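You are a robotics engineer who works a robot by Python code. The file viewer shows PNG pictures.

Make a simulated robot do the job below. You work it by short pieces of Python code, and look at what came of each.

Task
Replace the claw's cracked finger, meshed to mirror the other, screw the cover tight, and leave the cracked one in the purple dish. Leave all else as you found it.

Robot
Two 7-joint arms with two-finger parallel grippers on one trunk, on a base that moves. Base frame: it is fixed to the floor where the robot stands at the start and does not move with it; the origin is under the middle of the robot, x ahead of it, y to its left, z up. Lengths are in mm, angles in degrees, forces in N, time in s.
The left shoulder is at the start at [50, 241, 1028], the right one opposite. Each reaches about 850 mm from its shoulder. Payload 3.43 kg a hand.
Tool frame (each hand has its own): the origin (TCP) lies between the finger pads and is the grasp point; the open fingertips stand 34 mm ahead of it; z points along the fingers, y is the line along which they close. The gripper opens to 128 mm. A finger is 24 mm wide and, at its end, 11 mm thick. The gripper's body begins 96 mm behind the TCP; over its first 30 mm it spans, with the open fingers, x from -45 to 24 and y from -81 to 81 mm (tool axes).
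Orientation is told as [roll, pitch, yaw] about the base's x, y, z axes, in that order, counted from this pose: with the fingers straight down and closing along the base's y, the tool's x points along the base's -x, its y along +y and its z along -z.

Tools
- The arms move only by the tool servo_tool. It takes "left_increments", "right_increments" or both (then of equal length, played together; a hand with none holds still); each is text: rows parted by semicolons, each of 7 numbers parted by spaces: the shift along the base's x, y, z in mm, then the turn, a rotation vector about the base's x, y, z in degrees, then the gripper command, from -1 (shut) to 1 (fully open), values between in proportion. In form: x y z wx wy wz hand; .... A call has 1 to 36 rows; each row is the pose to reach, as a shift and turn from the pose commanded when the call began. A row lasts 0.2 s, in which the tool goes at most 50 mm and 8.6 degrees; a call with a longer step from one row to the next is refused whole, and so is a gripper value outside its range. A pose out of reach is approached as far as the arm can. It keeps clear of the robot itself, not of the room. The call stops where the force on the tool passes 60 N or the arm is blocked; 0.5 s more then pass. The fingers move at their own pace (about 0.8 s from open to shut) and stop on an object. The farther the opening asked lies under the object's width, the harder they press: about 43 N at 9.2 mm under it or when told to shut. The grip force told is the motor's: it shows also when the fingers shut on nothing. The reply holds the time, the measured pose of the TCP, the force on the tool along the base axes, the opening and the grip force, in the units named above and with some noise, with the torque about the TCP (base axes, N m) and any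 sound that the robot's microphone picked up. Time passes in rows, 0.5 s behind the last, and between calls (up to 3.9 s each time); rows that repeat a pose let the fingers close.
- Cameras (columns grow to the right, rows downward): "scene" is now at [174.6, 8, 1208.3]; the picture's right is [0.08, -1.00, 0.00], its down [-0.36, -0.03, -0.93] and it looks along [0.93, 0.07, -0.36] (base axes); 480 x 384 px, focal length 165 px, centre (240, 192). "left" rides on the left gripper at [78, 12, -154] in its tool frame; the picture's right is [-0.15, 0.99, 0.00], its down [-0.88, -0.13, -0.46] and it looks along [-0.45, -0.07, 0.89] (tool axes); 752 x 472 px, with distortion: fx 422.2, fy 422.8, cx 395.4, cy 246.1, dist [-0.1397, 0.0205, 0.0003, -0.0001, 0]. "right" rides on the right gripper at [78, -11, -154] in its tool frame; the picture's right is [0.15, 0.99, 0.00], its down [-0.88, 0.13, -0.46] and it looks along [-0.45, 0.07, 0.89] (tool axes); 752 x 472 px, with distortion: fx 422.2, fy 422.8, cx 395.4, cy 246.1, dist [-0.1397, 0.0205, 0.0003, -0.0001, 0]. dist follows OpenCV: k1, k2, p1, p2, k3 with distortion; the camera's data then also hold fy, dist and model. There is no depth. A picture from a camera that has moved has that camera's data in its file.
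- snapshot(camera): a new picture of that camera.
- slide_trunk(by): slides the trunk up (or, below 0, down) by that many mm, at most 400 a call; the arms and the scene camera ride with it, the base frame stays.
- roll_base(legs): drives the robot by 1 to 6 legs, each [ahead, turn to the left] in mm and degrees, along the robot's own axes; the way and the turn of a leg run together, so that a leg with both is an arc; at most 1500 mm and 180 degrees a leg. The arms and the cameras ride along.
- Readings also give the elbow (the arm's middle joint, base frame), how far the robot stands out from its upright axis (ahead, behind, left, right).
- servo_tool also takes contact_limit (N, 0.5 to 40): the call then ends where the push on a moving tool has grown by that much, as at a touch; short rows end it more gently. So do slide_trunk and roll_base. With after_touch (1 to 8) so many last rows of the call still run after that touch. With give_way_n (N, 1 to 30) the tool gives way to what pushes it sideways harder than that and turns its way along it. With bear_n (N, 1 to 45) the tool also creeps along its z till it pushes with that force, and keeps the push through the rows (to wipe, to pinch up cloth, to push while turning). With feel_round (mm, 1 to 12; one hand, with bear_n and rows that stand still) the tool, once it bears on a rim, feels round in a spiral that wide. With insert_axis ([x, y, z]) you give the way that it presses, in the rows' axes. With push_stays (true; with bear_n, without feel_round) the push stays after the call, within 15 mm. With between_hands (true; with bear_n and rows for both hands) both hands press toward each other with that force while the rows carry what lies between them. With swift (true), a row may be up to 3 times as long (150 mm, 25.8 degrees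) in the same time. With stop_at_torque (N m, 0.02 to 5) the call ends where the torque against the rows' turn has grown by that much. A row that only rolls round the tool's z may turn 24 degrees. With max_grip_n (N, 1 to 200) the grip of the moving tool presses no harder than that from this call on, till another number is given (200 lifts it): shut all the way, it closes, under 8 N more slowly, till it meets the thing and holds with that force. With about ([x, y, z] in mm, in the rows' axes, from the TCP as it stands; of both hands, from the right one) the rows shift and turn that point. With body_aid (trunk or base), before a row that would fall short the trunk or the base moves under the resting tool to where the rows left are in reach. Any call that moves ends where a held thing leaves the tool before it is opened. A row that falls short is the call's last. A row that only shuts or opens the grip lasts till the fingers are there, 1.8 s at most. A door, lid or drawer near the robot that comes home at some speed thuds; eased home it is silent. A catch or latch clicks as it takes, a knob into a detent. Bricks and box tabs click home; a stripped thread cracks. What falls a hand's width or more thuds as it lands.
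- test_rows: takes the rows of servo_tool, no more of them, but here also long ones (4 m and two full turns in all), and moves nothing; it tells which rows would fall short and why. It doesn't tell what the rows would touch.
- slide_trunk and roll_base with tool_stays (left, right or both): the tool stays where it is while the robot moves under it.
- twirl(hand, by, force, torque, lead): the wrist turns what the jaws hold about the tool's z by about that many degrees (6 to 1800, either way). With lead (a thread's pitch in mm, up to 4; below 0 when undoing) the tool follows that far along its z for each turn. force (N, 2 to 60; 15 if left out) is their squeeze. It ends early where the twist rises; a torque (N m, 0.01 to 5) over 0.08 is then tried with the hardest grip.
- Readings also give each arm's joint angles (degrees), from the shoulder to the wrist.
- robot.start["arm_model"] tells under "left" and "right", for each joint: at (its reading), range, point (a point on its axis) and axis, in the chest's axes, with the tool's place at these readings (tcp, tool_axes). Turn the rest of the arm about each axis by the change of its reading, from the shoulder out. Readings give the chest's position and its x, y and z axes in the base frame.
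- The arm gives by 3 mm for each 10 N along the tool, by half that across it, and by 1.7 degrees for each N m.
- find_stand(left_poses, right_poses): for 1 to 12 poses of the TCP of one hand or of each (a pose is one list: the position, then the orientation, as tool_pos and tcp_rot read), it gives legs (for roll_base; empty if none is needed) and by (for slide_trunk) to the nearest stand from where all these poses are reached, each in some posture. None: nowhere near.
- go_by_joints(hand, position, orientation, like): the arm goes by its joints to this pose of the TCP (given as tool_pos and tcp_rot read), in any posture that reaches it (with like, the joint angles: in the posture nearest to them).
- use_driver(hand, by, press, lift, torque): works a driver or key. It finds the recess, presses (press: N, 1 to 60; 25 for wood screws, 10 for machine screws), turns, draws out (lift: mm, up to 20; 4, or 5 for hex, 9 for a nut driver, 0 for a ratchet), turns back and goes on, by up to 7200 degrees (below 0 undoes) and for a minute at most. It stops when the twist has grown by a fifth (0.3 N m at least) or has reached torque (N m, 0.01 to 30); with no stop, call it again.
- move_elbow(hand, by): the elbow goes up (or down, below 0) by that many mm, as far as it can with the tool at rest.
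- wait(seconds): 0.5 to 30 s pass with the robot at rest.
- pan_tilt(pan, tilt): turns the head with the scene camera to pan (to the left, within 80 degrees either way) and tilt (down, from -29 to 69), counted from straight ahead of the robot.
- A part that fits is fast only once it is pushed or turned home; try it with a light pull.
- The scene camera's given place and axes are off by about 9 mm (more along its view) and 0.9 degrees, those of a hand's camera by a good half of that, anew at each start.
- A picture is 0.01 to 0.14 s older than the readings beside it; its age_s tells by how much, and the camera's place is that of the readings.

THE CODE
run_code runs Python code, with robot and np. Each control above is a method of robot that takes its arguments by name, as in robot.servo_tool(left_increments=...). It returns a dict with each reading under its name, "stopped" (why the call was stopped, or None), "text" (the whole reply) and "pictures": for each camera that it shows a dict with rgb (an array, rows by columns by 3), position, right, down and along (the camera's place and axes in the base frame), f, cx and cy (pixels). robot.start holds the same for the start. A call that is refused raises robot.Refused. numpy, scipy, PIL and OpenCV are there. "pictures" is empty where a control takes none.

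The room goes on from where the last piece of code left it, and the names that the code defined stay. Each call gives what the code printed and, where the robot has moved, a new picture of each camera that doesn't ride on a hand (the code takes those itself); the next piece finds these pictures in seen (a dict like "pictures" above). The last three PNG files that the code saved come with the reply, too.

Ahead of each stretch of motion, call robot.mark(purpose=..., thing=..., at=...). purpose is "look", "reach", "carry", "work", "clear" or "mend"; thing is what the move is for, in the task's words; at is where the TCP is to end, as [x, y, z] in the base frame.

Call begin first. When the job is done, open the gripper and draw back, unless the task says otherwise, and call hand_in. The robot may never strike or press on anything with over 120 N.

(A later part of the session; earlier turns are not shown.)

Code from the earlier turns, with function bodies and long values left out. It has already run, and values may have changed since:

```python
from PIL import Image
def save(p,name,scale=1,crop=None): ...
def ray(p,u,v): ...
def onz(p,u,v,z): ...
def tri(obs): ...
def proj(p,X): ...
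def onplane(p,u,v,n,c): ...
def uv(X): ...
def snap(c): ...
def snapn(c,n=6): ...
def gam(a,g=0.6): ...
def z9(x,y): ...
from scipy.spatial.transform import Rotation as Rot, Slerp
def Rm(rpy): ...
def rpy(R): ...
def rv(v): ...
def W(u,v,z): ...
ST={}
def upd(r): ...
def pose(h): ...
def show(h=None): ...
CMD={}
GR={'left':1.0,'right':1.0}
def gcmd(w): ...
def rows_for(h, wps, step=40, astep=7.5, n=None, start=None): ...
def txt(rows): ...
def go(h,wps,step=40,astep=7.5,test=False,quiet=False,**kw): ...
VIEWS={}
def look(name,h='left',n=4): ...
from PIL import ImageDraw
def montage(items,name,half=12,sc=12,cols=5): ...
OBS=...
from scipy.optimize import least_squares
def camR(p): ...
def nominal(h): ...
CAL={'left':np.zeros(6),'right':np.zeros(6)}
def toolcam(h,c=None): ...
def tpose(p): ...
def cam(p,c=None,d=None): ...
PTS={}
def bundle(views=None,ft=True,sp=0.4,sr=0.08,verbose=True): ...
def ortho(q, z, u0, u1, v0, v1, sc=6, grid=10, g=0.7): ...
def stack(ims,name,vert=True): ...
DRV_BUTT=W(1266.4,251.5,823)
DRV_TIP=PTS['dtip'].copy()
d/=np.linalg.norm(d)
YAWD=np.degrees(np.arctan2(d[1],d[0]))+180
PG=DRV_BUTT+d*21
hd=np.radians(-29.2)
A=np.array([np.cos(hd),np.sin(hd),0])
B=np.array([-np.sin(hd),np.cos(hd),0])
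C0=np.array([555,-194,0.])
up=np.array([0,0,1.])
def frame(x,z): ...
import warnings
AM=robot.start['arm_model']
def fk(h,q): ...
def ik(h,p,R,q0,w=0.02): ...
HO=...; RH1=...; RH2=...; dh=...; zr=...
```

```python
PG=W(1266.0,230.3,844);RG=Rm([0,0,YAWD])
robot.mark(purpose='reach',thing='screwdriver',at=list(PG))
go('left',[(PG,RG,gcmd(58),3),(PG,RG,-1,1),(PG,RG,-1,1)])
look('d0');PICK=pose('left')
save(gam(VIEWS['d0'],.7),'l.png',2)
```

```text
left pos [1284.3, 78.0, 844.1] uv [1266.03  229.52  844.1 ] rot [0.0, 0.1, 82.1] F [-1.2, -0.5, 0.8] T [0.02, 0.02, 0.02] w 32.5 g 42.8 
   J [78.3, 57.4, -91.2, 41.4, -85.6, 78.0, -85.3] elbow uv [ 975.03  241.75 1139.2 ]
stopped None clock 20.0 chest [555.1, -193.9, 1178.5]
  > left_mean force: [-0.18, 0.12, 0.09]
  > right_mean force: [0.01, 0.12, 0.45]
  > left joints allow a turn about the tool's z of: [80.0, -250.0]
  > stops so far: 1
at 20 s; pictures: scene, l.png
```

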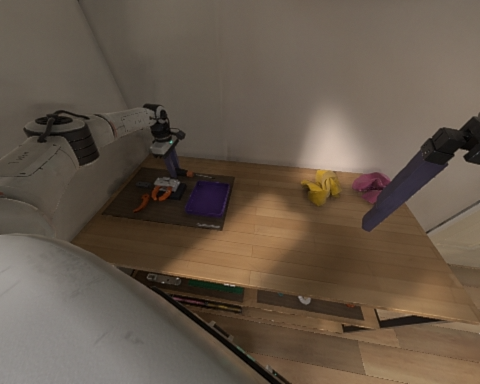

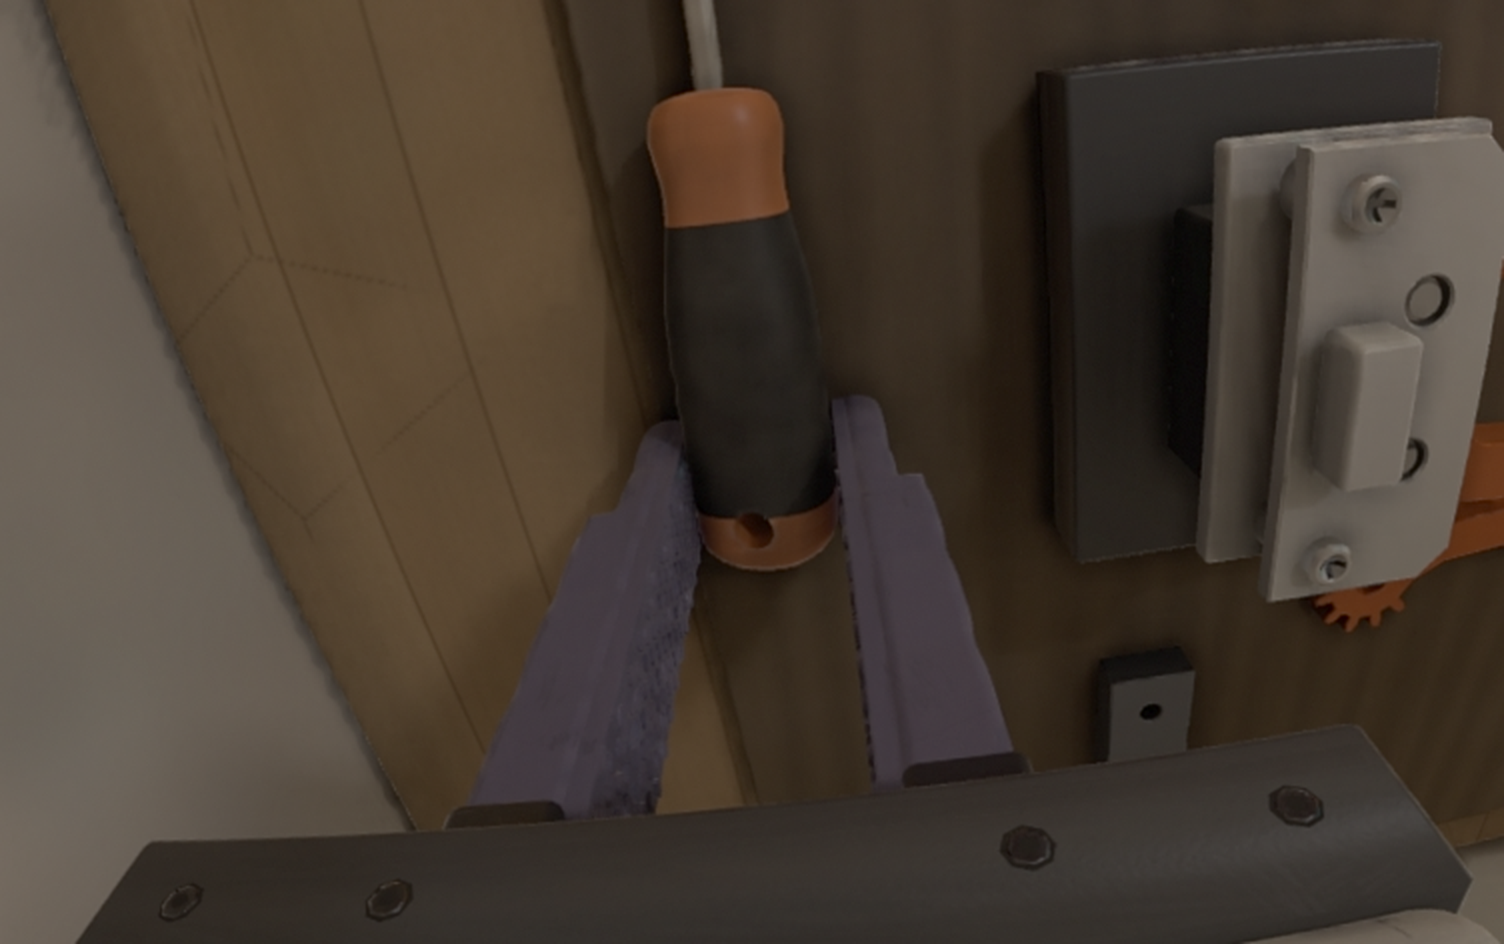

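```python
def go2(wl,wr,test=False,quiet=False,**kw):
    rl,el=rows_for('left',wl);rr,er=rows_for('right',wr)
    while len(rl)<len(rr): rl.append(rl[-1])
    while len(rr)<len(rl): rr.append(rr[-1])
    if test: print(len(rl),robot.test_rows(left_increments=txt(rl),right_increments=txt(rr))['text']);return
    r=upd(robot.servo_tool(left_increments=txt(rl),right_increments=txt(rr),**kw))
    for h,e in(('left',el),('right',er)):
        GR[h]=e[2]
        if r['stopped']: CMD.pop(h,None)
        else: CMD[h]=e[:2]
    if not quiet: show()
    return r
HO=C0+A*470+B*185+[0,0,1010];ang=57
zr=np.array([np.cos(np.radians(ang)),np.sin(np.radians(ang)),0]);dh=np.array([zr[1],-zr[0],0])
RH1=frame(-dh,zr);RH2=frame(up,zr)
RLV=Rm([0,0,ang+90]);RLH=RLV@rv([0,3.2,0])
bt=np.array([-21.7,0,19.6]);dl=np.array([np.cos(np.radians(3.2)),0,np.sin(np.radians(3.2))]);print(RLH@dl,dh)
PLH=HO-RLH@(bt+53*dl);PRH=HO-zr*8
wl=[(PG+[0,0,25],RG,-1,1),(PG+W(-5,-3,65),RG,-1,1),(PG+W(-20,-20,105),RG,-1,1),(PG+W(-42,-55,128),Rm([0,0,YAWD+5]),-1,1),(PLH,RLH,-1,10)]
wr=[(PRH-zr*75,RH1,gcmd(58),14)]
go2(wl,wr,test=True)
robot.mark(purpose='carry',thing='screwdriver',at=list(PLH))
go2(wl,wr)
look('h0');look('rh0','right')
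save(gam(VIEWS['h0'],.7),'l.png',2);save(gam(VIEWS['rh0'],.7),'r.png',2)
```

```text
[ 0.84 -0.54  0.  ] [ 0.84 -0.54  0.  ]
14 every row is in reach
left pos [1028.2, -244.9, 1030.0] uv [1049.96 -121.43 1030.  ] rot [0.1, 3.0, 146.9] F [-0.1, -1.1, -0.1] T [0.03, 0.01, 0.01] w 32.5 g 43.2 
   J [102.0, 44.9, -88.7, 108.3, -81.4, 95.0, 59.7] elbow uv [1002.26  179.84 1226.3 ]
right pos [1010.6, -330.8, 1010.5] uv [1042.66 -208.81 1010.5 ] rot [90.0, 0.0, -33.0] F [0.7, -0.1, -0.1] T [0.04, 0.0, 0.0] w 57.8 g 0.1 
   J [41.0, 24.3, -53.5, 93.9, -58.3, 36.9, -161.7] elbow uv [ 671.01 -548.01  968.9 ]
stopped None clock 23.5 chest [555.2, -194.0, 1178.4]
  > left joints allow a turn about the tool's z of: [230.0, -110.0]
  > right joints allow a turn about the tool's z of: [360.0, -10.0]
  > stops so far: 1
at 23 s; pictures: scene, l.png, r.png
```

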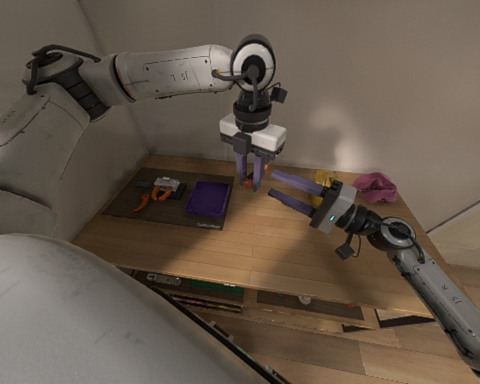

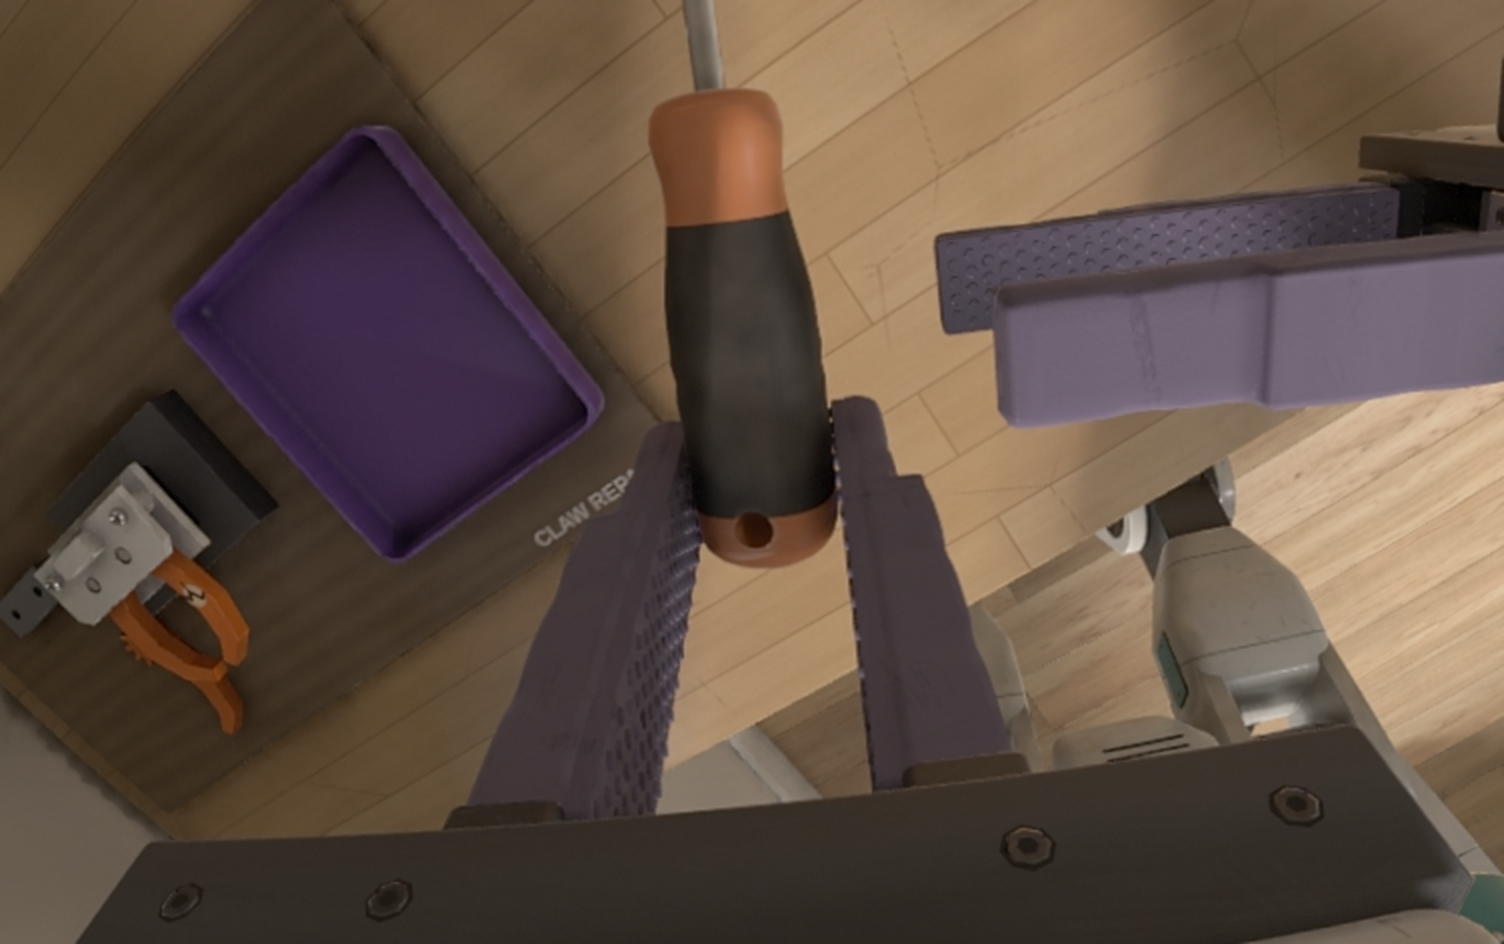

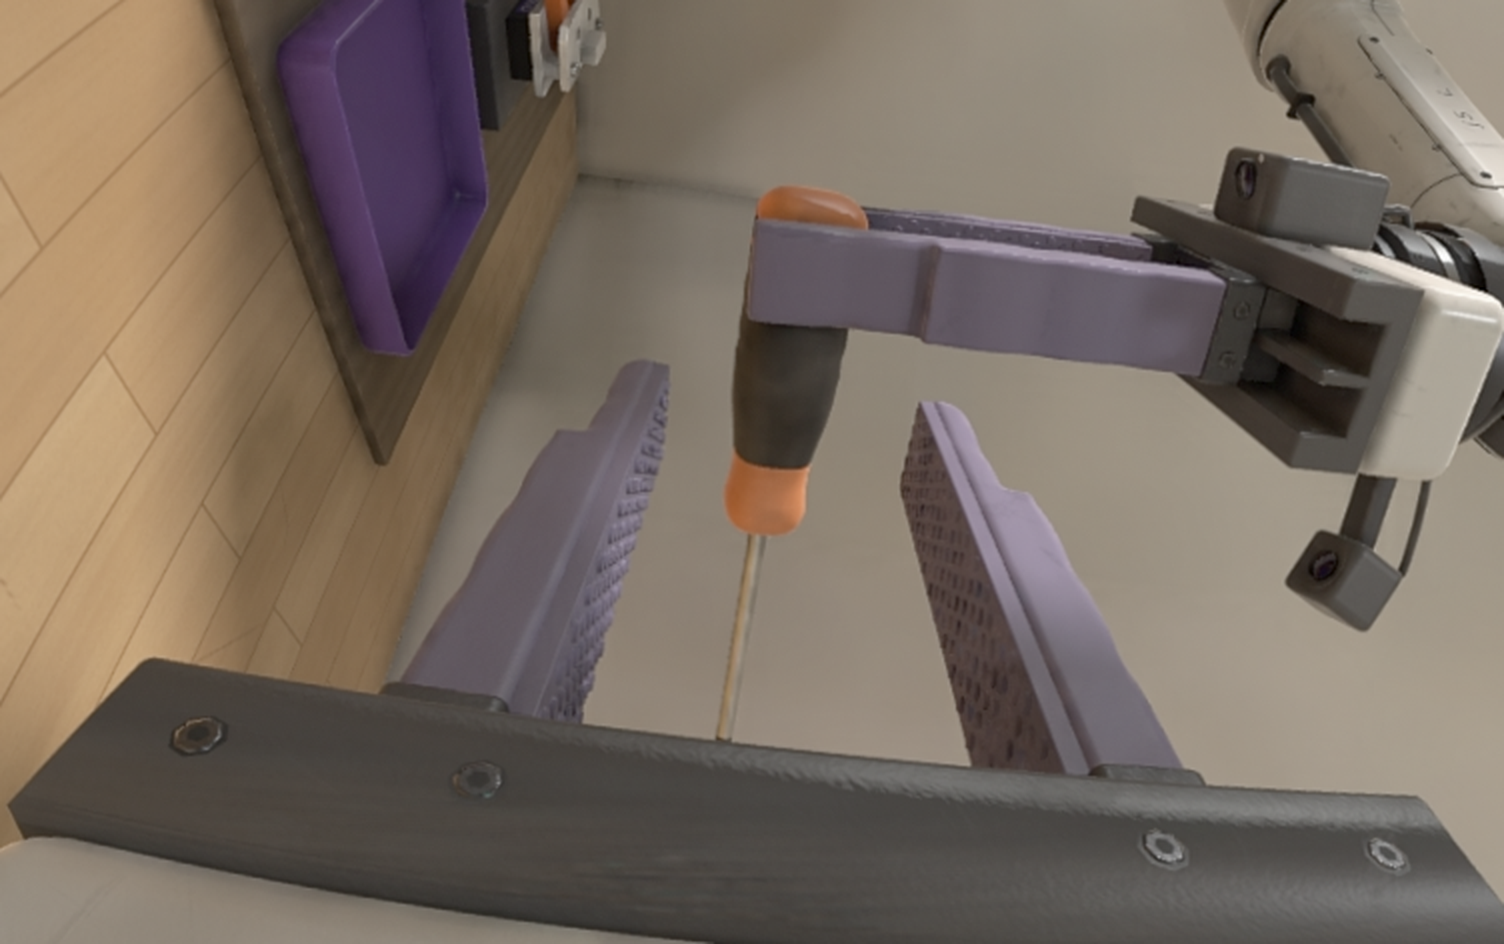

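```python
FTR=[((1,-64.1),(260,172.5)),((-1,-64.1),(260,218)),((1,64.1),(530,212)),((-1,64.1),(517,252.5)),((1,-28.9),(334,182.5)),((1,28.9),(460,201)),((-1,28.9),(450.5,245))]
def f(c): return np.concatenate([c[:3]/4,c[3:]/.5,(proj(toolcam('right',c),[[s*11.85,y+np.sign(y)*1.1,34] for (s,y),_ in FTR])-np.array([o for _,o in FTR])).ravel()/.8])
s=least_squares(f,np.zeros(6));CAL['right']=s.x;print(s.x,s.fun)
def overlay(q,lines,name,sc=2,crop=None,g=.7):
    if isinstance(q,str): q=cam(q)
    im=Image.fromarray(gam(q,g).astype(np.uint8));crop=crop or (0,0,im.width,im.height)
    im=im.crop(crop);im=im.resize((im.width*sc,im.height*sc),Image.BICUBIC);d=ImageDraw.Draw(im)
    for L in lines:
        px=(proj(q,L)-crop[:2])*sc
        if len(px)==1: x,y=px[0];d.line([(x-5,y),(x+5,y)],fill=(0,255,0));d.line([(x,y-5),(x,y+5)],fill=(0,255,0))
        else: d.line([tuple(a) for a in px],fill=(0,255,0))
    if name: im.save(name)
    return im
def circ(c,n,r,k=40):
    n=np.array(n,float);a=np.cross(n,[0.3,0.5,0.81]);a/=np.linalg.norm(a);b=np.cross(n,a);t=np.linspace(0,2*np.pi,k)[:,None];return c+r*(np.cos(t)*a+np.sin(t)*b)
def drvlines(b,d): return [np.array([b+d*s for s in np.linspace(0,205,20)])]+[circ(b+d*s,d,r) for s,r in((16,17.3),(78,13.5),(98,14),(190,3))]+[[b+d*205]]
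p,R=pose('left');overlay('rh0',drvlines(p+R@bt,R@dl),'r.png',4,crop=(300,70,500,390));overlay('h0',drvlines(p+R@bt,R@dl),'l.png',4,crop=(280,0,480,320))
```

```text
[ 0.86  0.94  0.25  0.1  -0.12 -0.22] [ 0.21  0.24  0.06  0.2  -0.23 -0.43  0.28  0.04 -0.45  0.63  0.14 -0.91 -0.14  1.48  0.67  0.04  0.18 -0.51 -0.7  -0.72]
at 23 s; pictures: r.png, l.png
```

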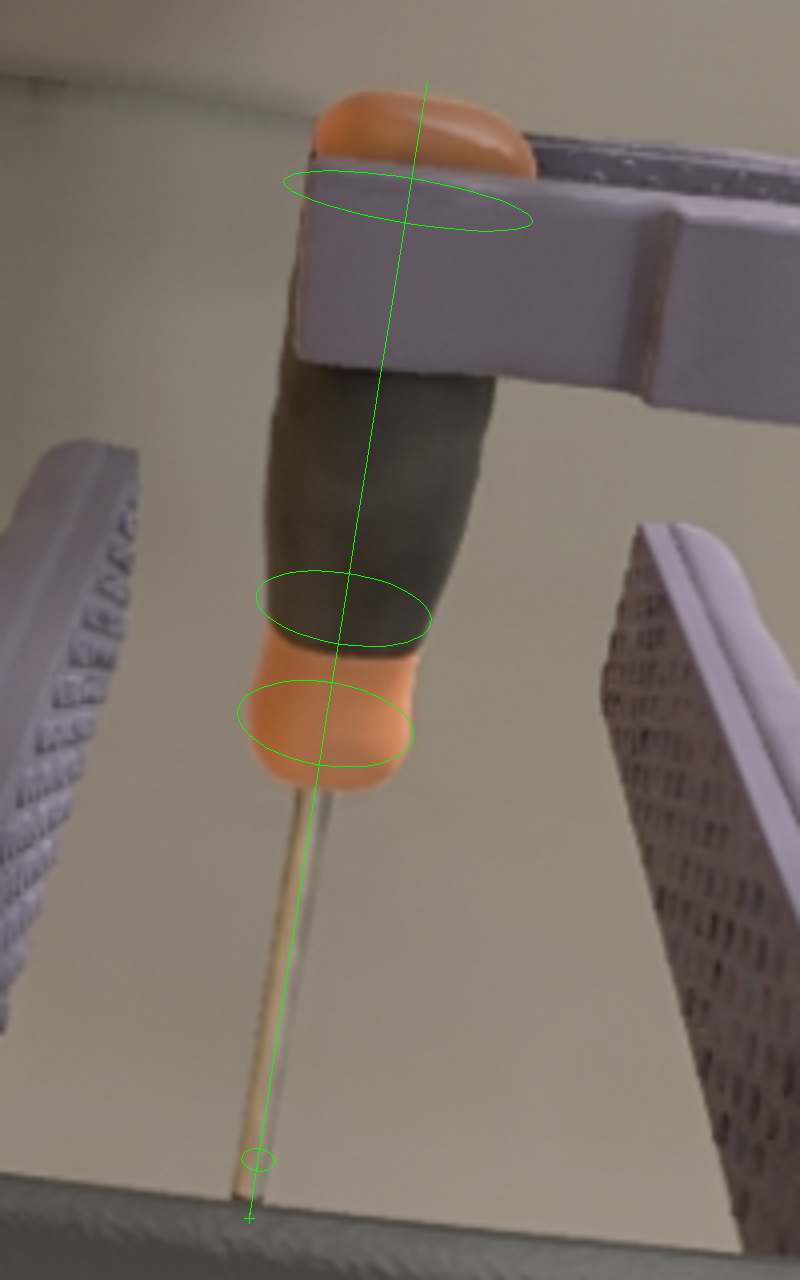

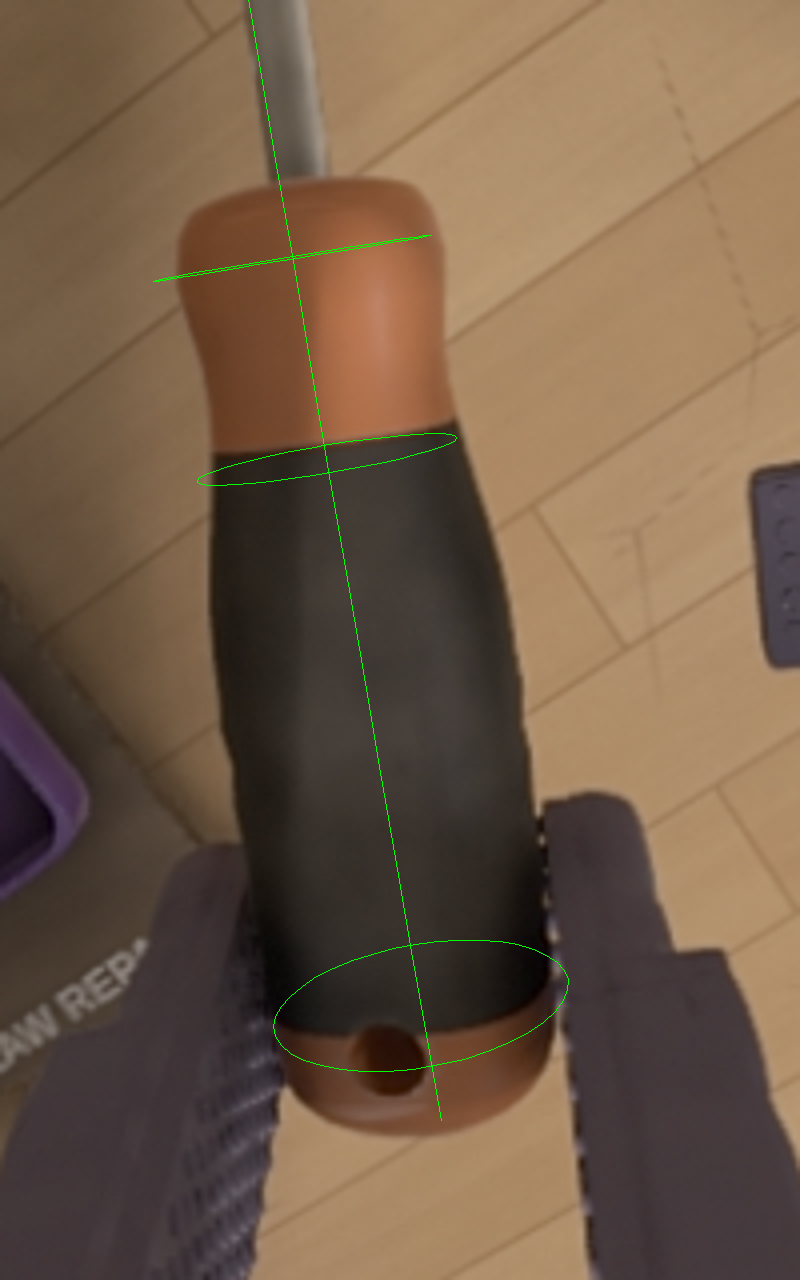

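```python
PRH=HO-zr*8+[0,0,1.2]
robot.mark(purpose='reach',thing='screwdriver',at=list(PRH))
go('right',[(PRH,RH1,gcmd(58),3),(PRH,RH1,-1,1)])
print(ST['left_ft_force'])
look('h1');look('rh1','right')
ok=25<ST['right_grip_width']<38 and not ST['stopped']
if ok:
    HO=PRH+zr*8
    robot.mark(purpose='reach',thing='screwdriver',at=list(HO+[0,0,18]))
    g=gcmd(54)
    go2([(None,None,g,1),(PLH-dh*8+[0,0,35],RLH,g,1),(PLH+dh*5+[0,0,65],RLV,g,1),(HO+[0,0,92],RLV,g,2),(HO+[0,0,88],RLV,g,6),(HO+[0,0,72],RLV,g,3)],
        [(None,None,-1,3),(PRH,RH2,-1,11)])
    look('h2');look('rh2','right')
    p,R=pose('right');L=drvlines(p+R@[53,0,8],-R[:,0])
    overlay('h2',L,'l.png');overlay('rh2',L,'r.png')
```

```text
right pos [1052.2, -268.4, 1010.6] uv [1076.58 -141.93 1010.6 ] rot [90.1, 0.1, -32.9] F [0.7, 0.2, -0.5] T [-0.03, 0.0, 0.02] w 28.8 g 43.2 
   J [45.6, 13.6, -59.1, 85.7, -61.6, 31.8, -160.5] elbow uv [ 718.86 -505.94  973.5 ]
stopped None clock 25.3 chest [555.2, -193.9, 1178.6]
  > right joints allow a turn about the tool's z of: [360.0, -10.0]
  > stops so far: 1
[-0.3, 0.0, 0.6]
left pos [1055.5, -262.8, 1084.2] uv [1079.19 -135.98 1084.2 ] rot [0.0, -0.1, 147.2] F [-0.8, 0.2, -0.4] T [0.0, 0.06, -0.03] w 54.6 g 0.0 
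   J [105.5, 38.4, -85.9, 93.6, -76.7, 102.7, 53.3] elbow uv [1005.43  146.48 1251.4 ]
right pos [1051.8, -268.7, 1010.2] uv [1076.22 -142.27 1010.2 ] rot [-172.3, 89.8, 64.7] F [1.2, -0.5, -0.1] T [-0.01, 0.0, -0.03] w 28.8 g 43.5 
   J [56.1, 18.0, -74.4, 85.8, -34.4, 23.1, -87.6] elbow uv [ 735.34 -536.91 1017.3 ]
stopped None clock 29.0 chest [555.2, -193.9, 1178.6]
  > left joints allow a turn about the tool's z of: [220.0, -120.0]
  > right joints allow a turn about the tool's z of: [330.0, -100.0]
  > stops so far: 1
at 29 s; pictures: scene, l.png, r.png
```

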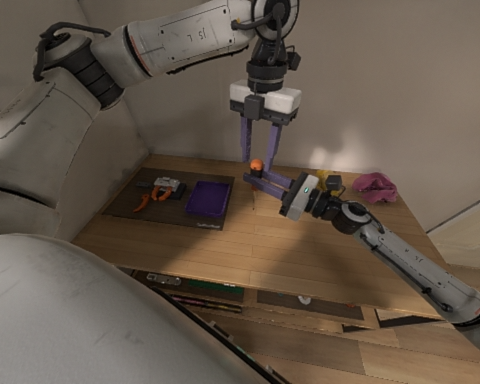

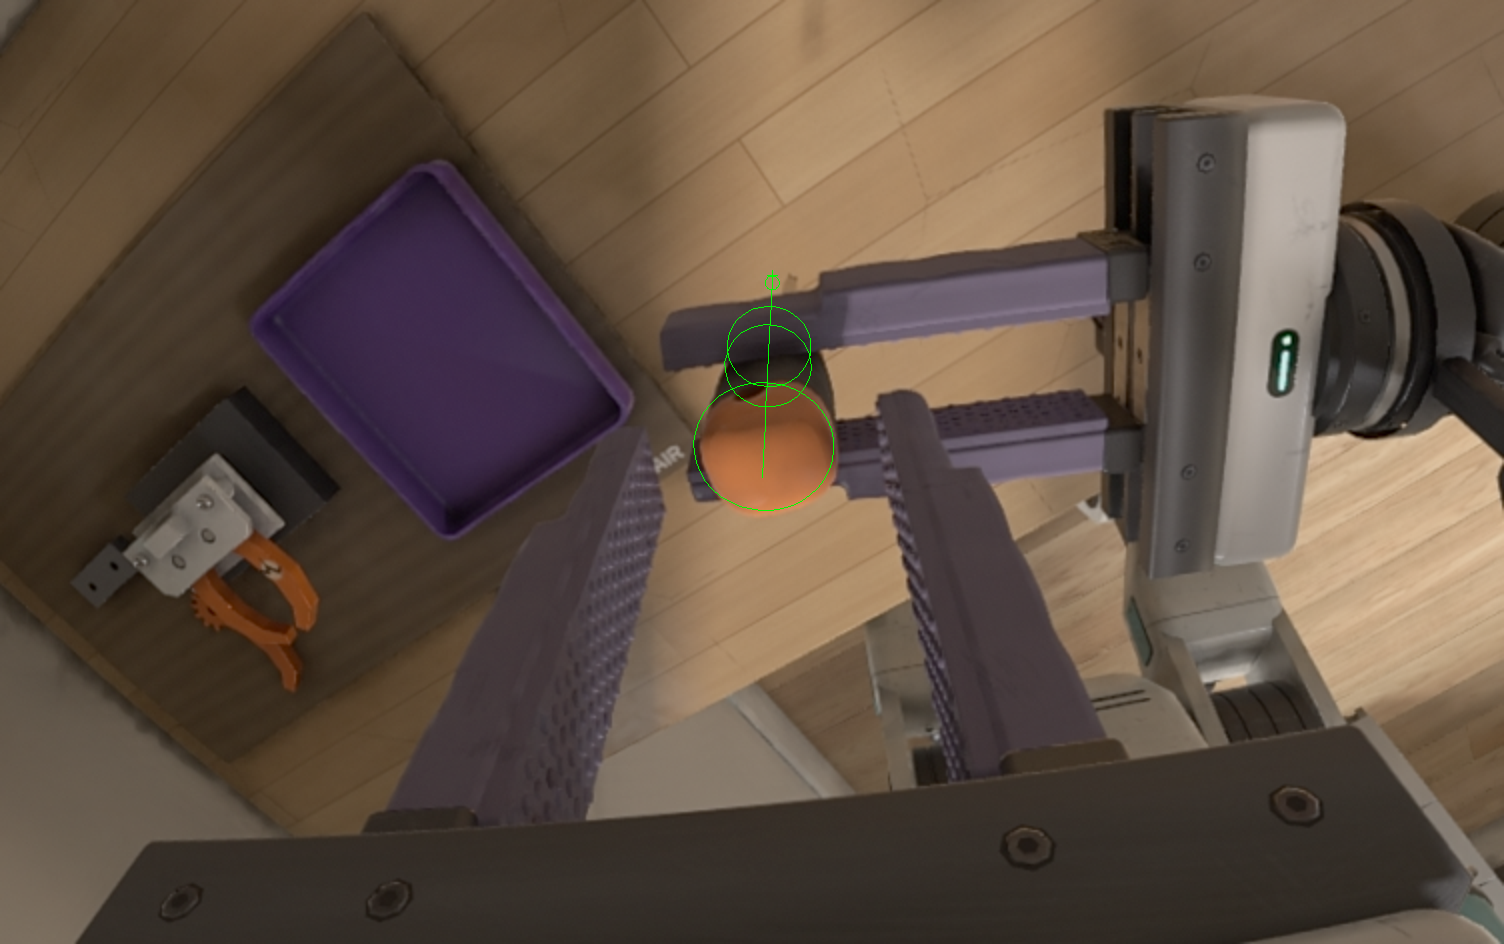

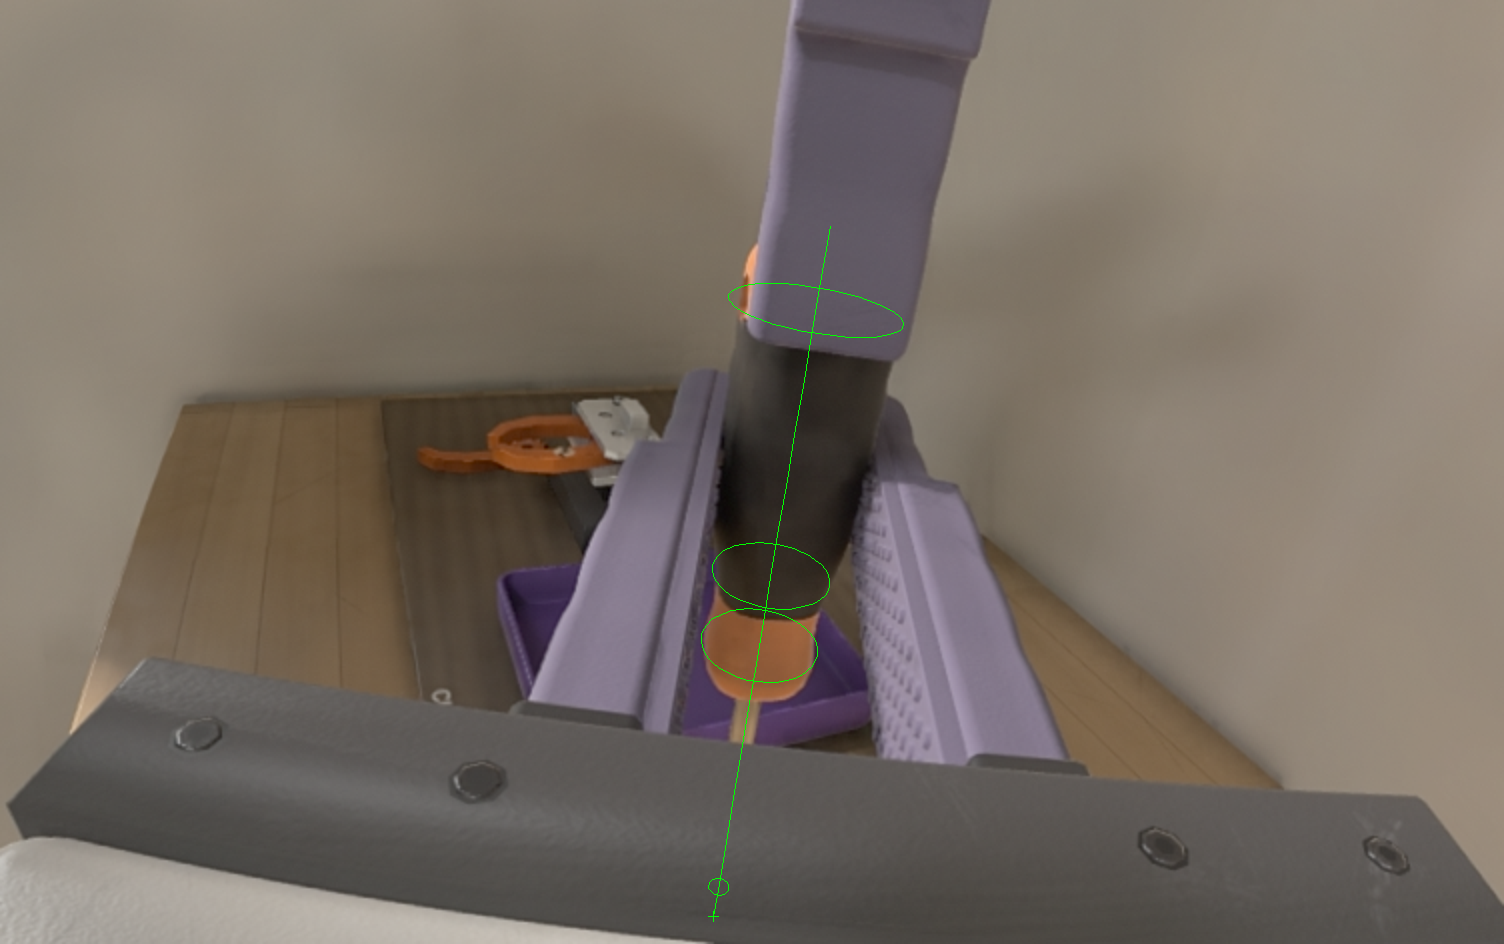

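```python
def fingerlines(p,R,w,zs=(34,-10)):
    L=[]
    for s in(-1,1):
        for z in zs: L.append(np.array([p+R@[x,s*(w/2+y),z] for x,y in((12,1),(12,11),(-12,11),(-12,1),(12,1))]))
    return L
p,R=pose('left');pr,Rr=pose('right')
print('left in right frame',Rr.T@(p-pr),Rr.T@R)
overlay('rh2',fingerlines(p,R,54.6)+fingerlines(pr,Rr,28.8),'r.png',4,crop=(280,0,540,300))
overlay('h2',fingerlines(p,R,54.6)+fingerlines(pr,Rr,28.8),'l.png',5,crop=(280,110,540,300))
```

```text
left in right frame [73.98 -0.14  7.22] [[-0.  0. -1.]
 [ 1.  0. -0.]
 [ 0. -1. -0.]]
at 29 s; pictures: r.png, l.png
```

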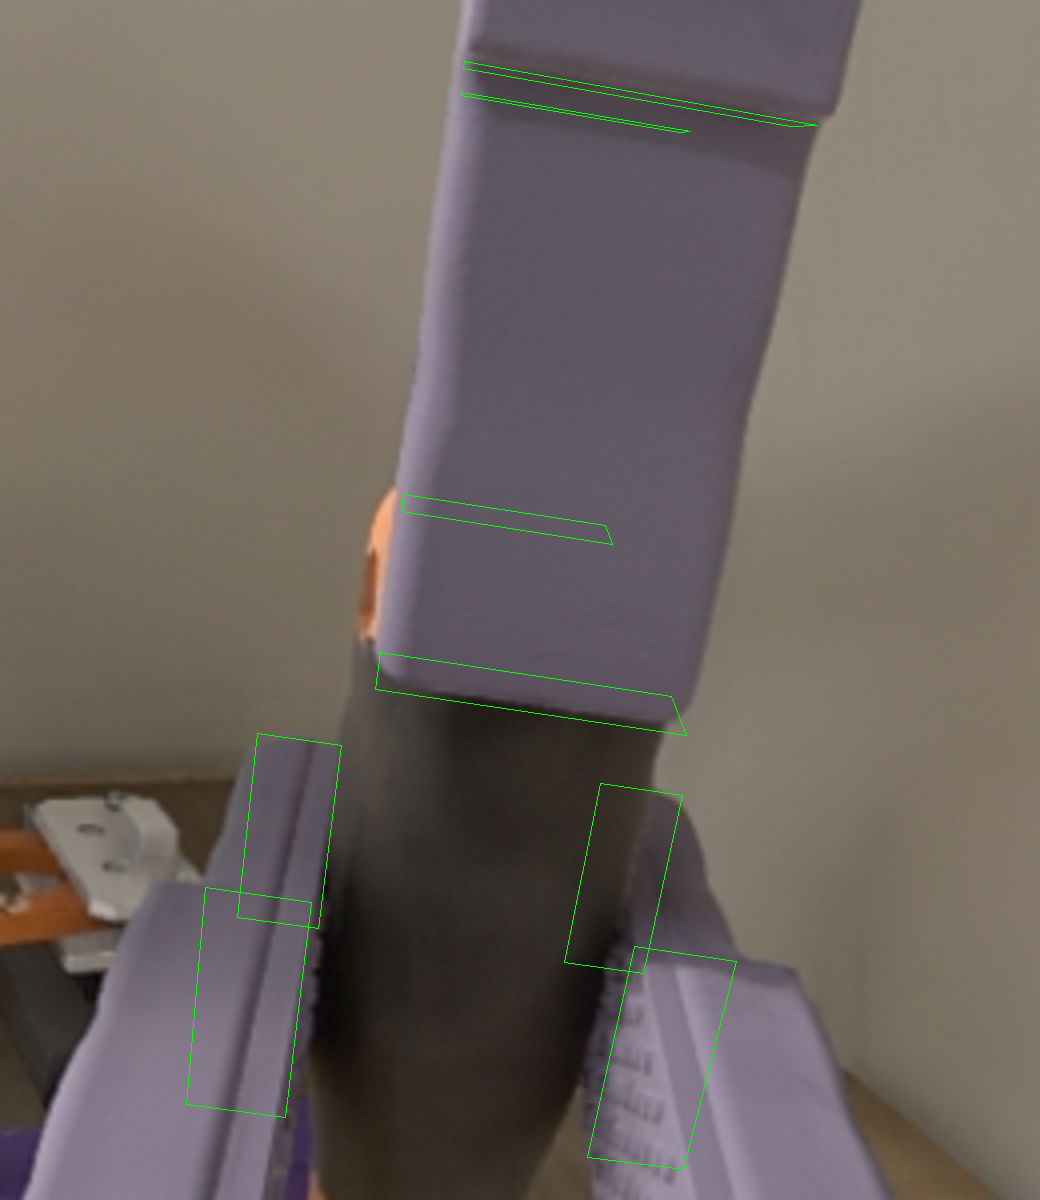

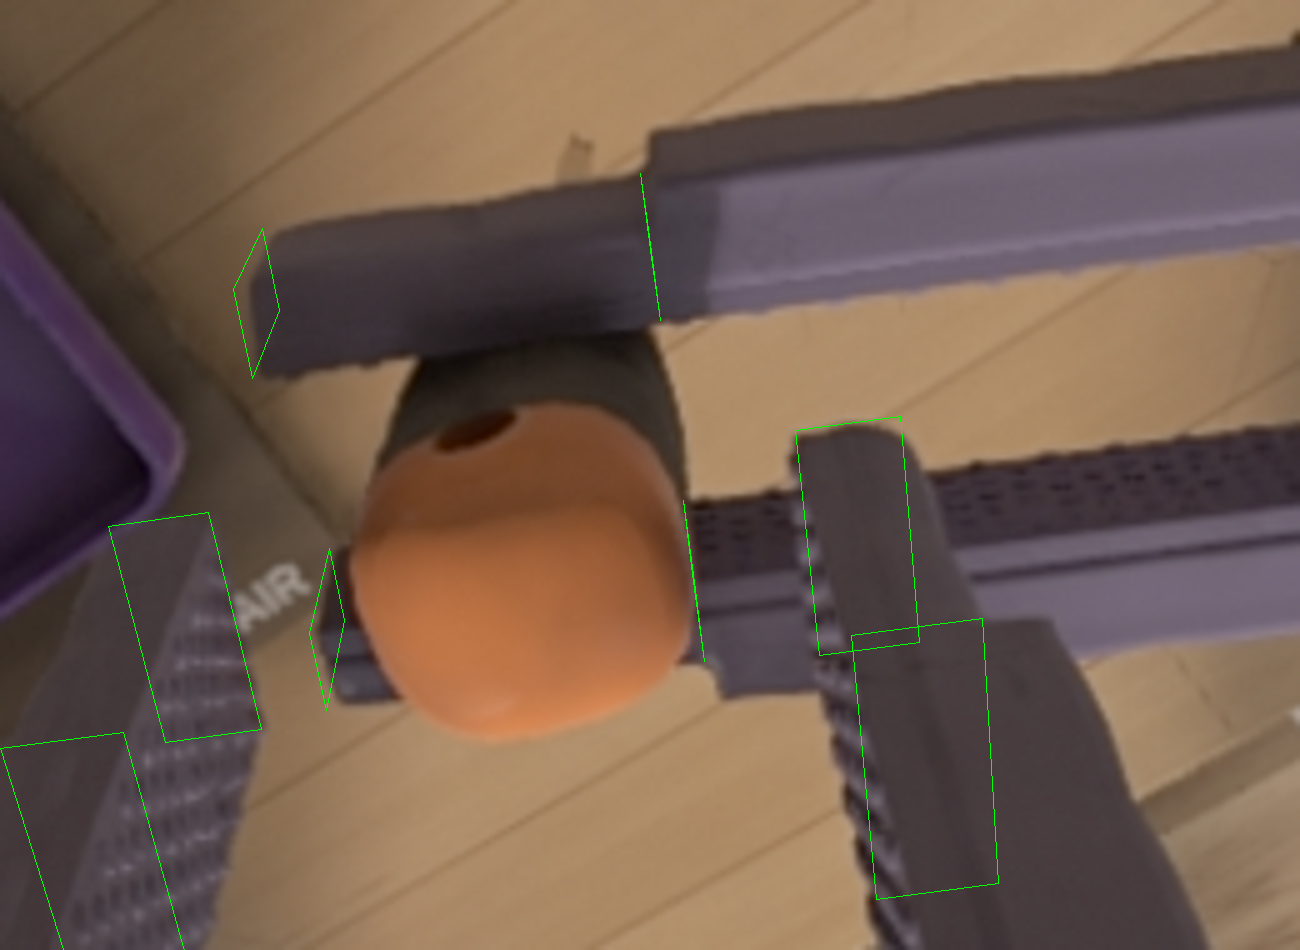

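```python
q=cam('h2');t=onz(q,395.6,137.4,858);b=onz(q,384.3,224.3,1051)
print(Rr.T@(t-pr),Rr.T@(b-pr))
dd=(t-b);dd-=dh*(dd@dh);dd/=np.linalg.norm(dd);print(np.degrees(np.arccos(-dd[2])))
RL2=frame(dh,dd);PL2=b+dd*23;PL2=PL2-dh*((PL2-pr)@dh);print(PL2-HO,rpy(RL2))
robot.mark(purpose='reach',thing='screwdriver',at=list(PL2))
go('left',[(PL2-dd*35,RL2,gcmd(48),1),(PL2,RL2,gcmd(48),2)])
if np.linalg.norm(ST['left_ft_force'])<5:
    go('left',[(PL2,RL2,-1,1)]);print(ST['right_ft_force'])
    look('h3');look('rh3','right');HAND_L=pose('left');HAND_R=pose('right')
    if 27<ST['left_grip_width']<36:
        robot.mark(purpose='clear',thing='screwdriver',at=list(PRH-zr*70))
        go('right',[(None,None,gcmd(52),1),(PRH-zr*70,RH2,gcmd(52),2)])
        look('h4');look('rh4','right')
        p,R=pose('left');L=drvlines(p+R@[0,0,-35],R[:,2])
        overlay('h4',L,'l.png');overlay('rh4',L,'r.png');show('left')
```

```text
[-152.2    -1.09   -0.27] [40.78  1.55  6.54]
1.8221766947558313
[-0.64 -2.15 16.81] [  1.82   0.   147.  ]
left pos [1055.6, -263.1, 1029.0] uv [1079.33 -136.26 1029.  ] rot [1.6, 0.1, 147.3] F [-0.9, -0.3, -0.6] T [-0.04, -0.01, -0.01] w 48.1 g 0.0 
   J [101.2, 40.7, -89.4, 97.4, -79.6, 95.3, 53.6] elbow uv [1009.87  159.09 1228.2 ]
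stopped None clock 30.1 chest [554.4, -194.2, 1177.3]
  > left joints allow a turn about the tool's z of: [220.0, -120.0]
  > stops so far: 1
left pos [1056.0, -263.1, 1028.7] uv [1079.72 -136.21 1028.7 ] rot [1.5, 0.1, 147.3] F [0.8, 1.0, 0.9] T [0.02, -0.02, 0.01] w 32.7 g 43.3 
   J [101.2, 40.7, -89.4, 97.4, -79.6, 95.4, 53.6] elbow uv [1009.87  159.09 1228.2 ]
stopped None clock 31.1 chest [554.5, -194.2, 1177.3]
  > left_mean force: [0.42, 0.55, 0.26]
  > right_mean force: [-0.28, -0.4, 0.3]
  > left joints allow a turn about the tool's z of: [220.0, -120.0]
  > stops so far: 1
[-0.8, -0.7, -0.3]
right pos [1013.3, -328.6, 1012.2] uv [1045.08 -206.31 1012.2 ] rot [106.0, 89.9, -17.1] F [0.2, -0.2, -0.4] T [0.0, 0.0, 0.01] w 51.8 g 0.1 
   J [53.3, 29.3, -70.9, 93.7, -33.5, 27.3, -87.8] elbow uv [ 687.59 -578.96 1017.7 ]
stopped None clock 32.8 chest [554.6, -194.1, 1177.3]
  > right joints allow a turn about the tool's z of: [330.0, -100.0]
  > stops so far: 1
left pos [1055.0, -264.1, 1028.9] uv [1078.85 -137.33 1028.9 ] rot [1.6, 0.1, 147.3] F [-0.4, -0.6, 0.8] T [0.0, -0.01, 0.04] w 32.7 g 43.1 
   J [101.2, 40.7, -89.4, 97.4, -79.6, 95.3, 53.6] elbow uv [1009.39  158.83 1225.3 ]
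stopped None clock 32.8 chest [554.6, -194.1, 1177.3]
  > right joints allow a turn about the tool's z of: [330.0, -100.0]
  > stops so far: 1
at 33 s; pictures: scene, l.png, r.png
```

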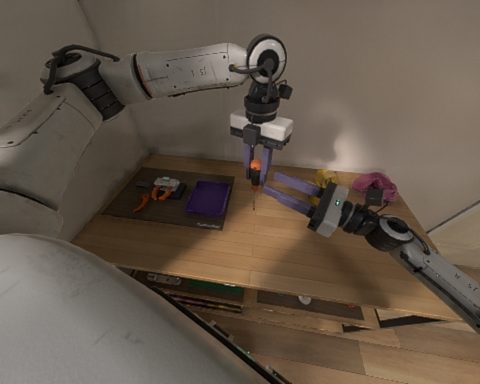

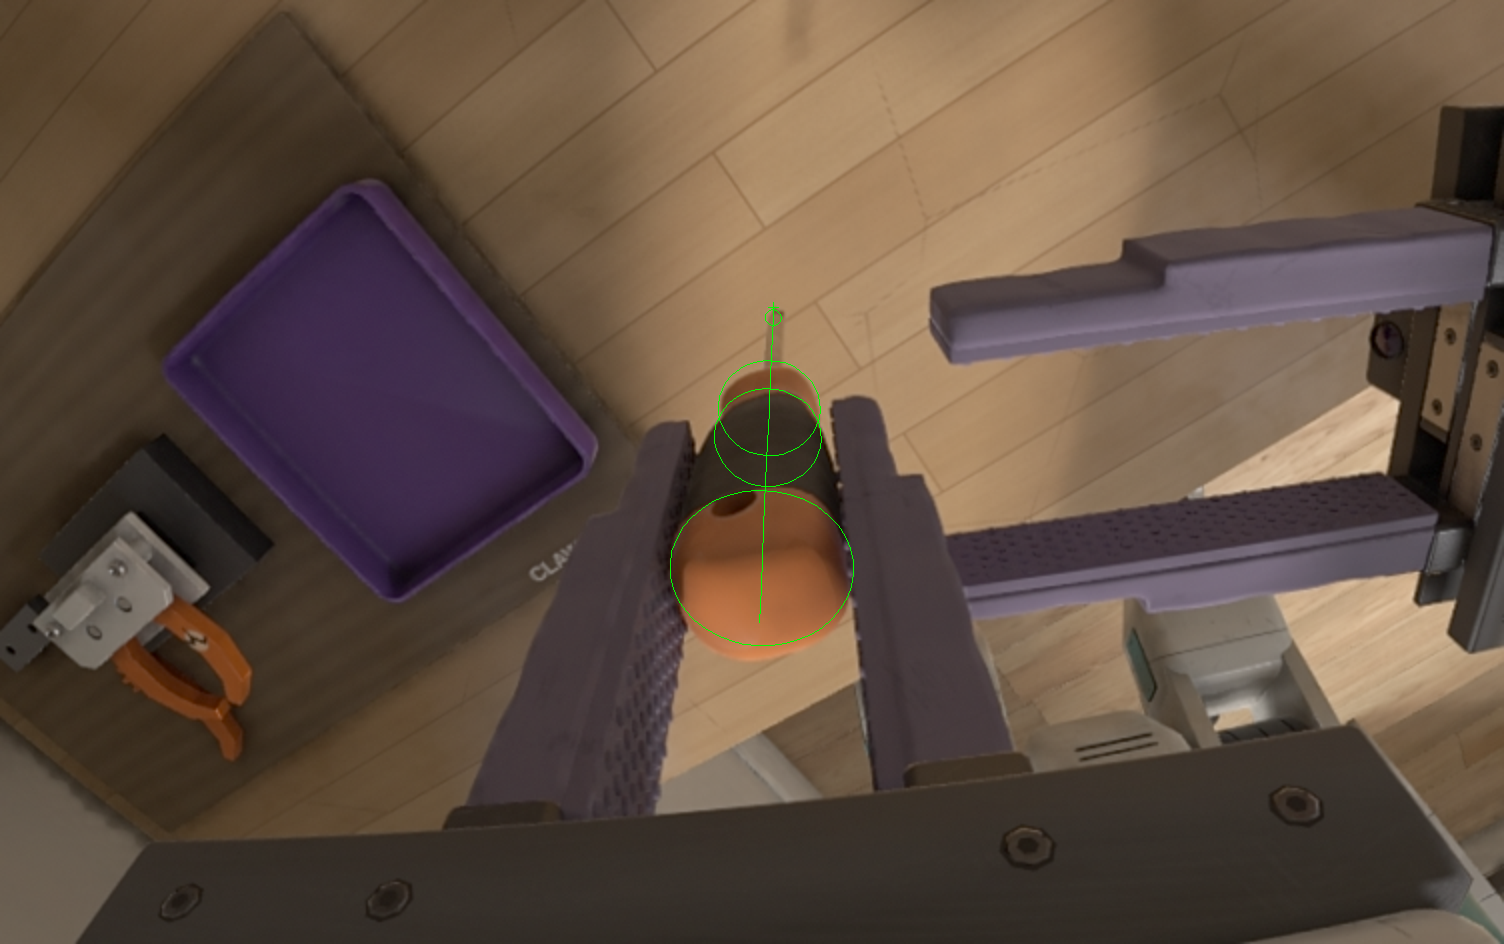

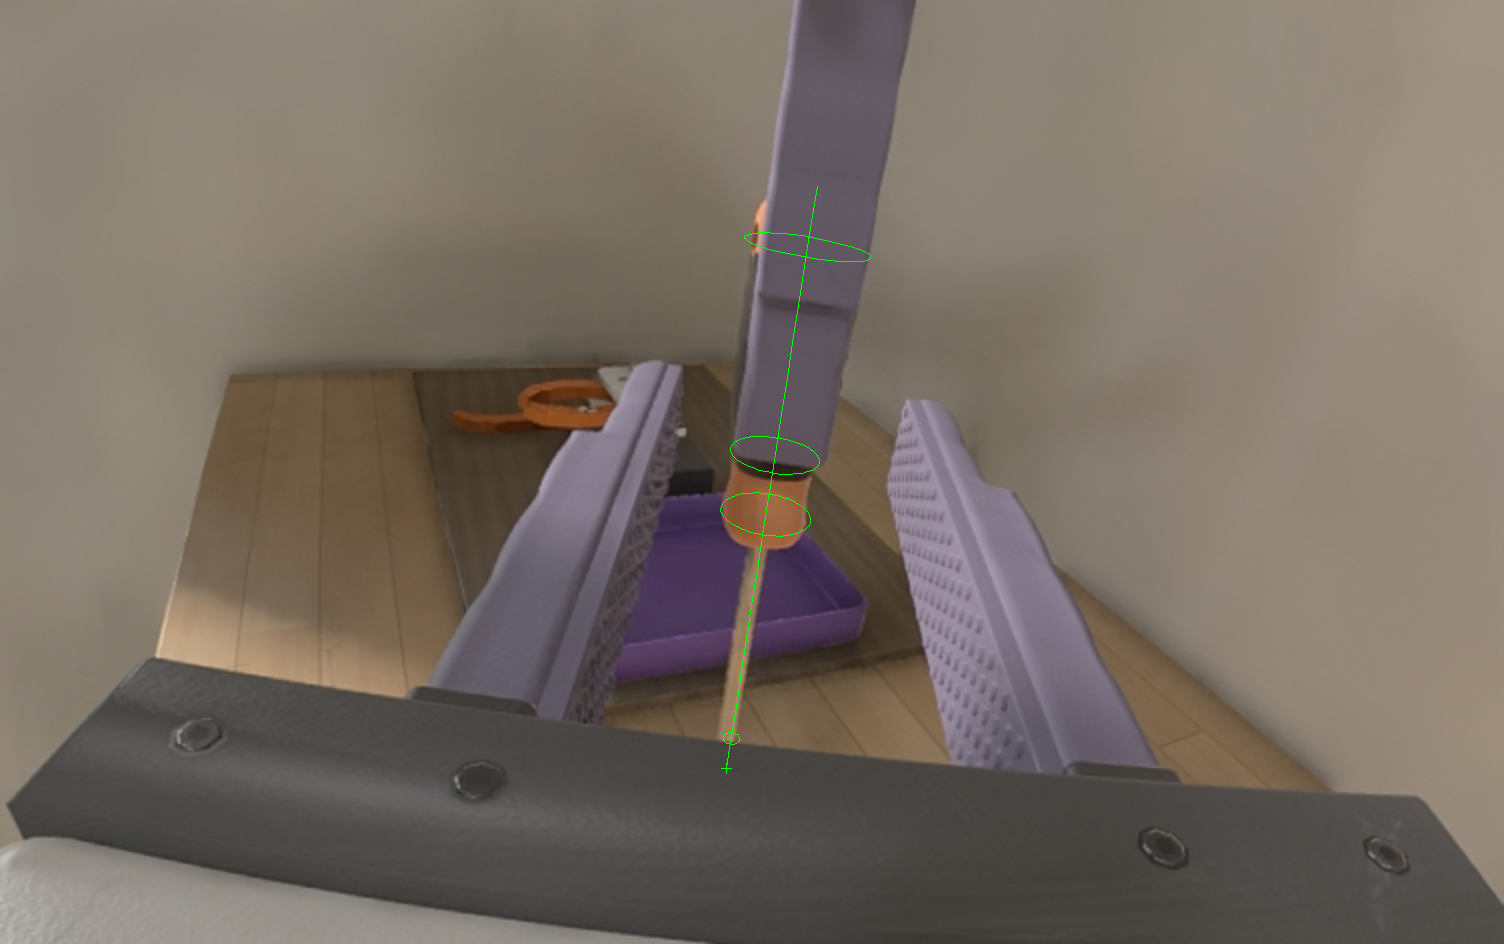

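```python
TIP=np.array([-0.5,1.0,170.])
RD=Rm([0,0,147])
P=PTS['sL']+[0,0,14]-RD@TIP
robot.mark(purpose='carry',thing='screwdriver',at=list(P))
p,R=pose('left')
go('left',[(p+(P-p)*0.45+[0,0,32],RD,-1,5),(P+(p-P)*0.06+[0,0,18],RD,-1,5),(P+[0,0,10],RD,-1,1),(P,RD,-1,1)])
look('s0');q=cam('s0');p,R=pose('left')
overlay(q,[[p+R@TIP],[PTS['sL']],[PTS['sR']],[PTS['pL']],[PTS['pR']],[PTS['b1']]],'l.png',8,crop=(310,100,490,220));save(gam(q,.7),'l2.png',8,crop=(310,100,490,220))
q4=cam('h4');overlay(q4,[[q4['tp']+q4['tR']@TIP]],'m1.png',16,crop=(365,140,410,190))
```

```text
left pos [1182.1, 103.5, 1057.0] uv [1161.53  242.74 1057.  ] rot [0.0, -0.1, 147.0] F [0.2, 0.8, -0.5] T [0.01, -0.03, -0.03] w 32.7 g 43.4 
   J [104.3, 80.3, -85.7, 80.1, -90.9, 108.6, -4.2] elbow uv [ 889.81  332.3  1198.8 ]
stopped None clock 35.6 chest [554.8, -194.7, 1179.2]
  > left joints allow a turn about the tool's z of: [160.0, -170.0]
  > stops so far: 1
at 36 s; pictures: scene, l.png, l2.png, m1.png
```

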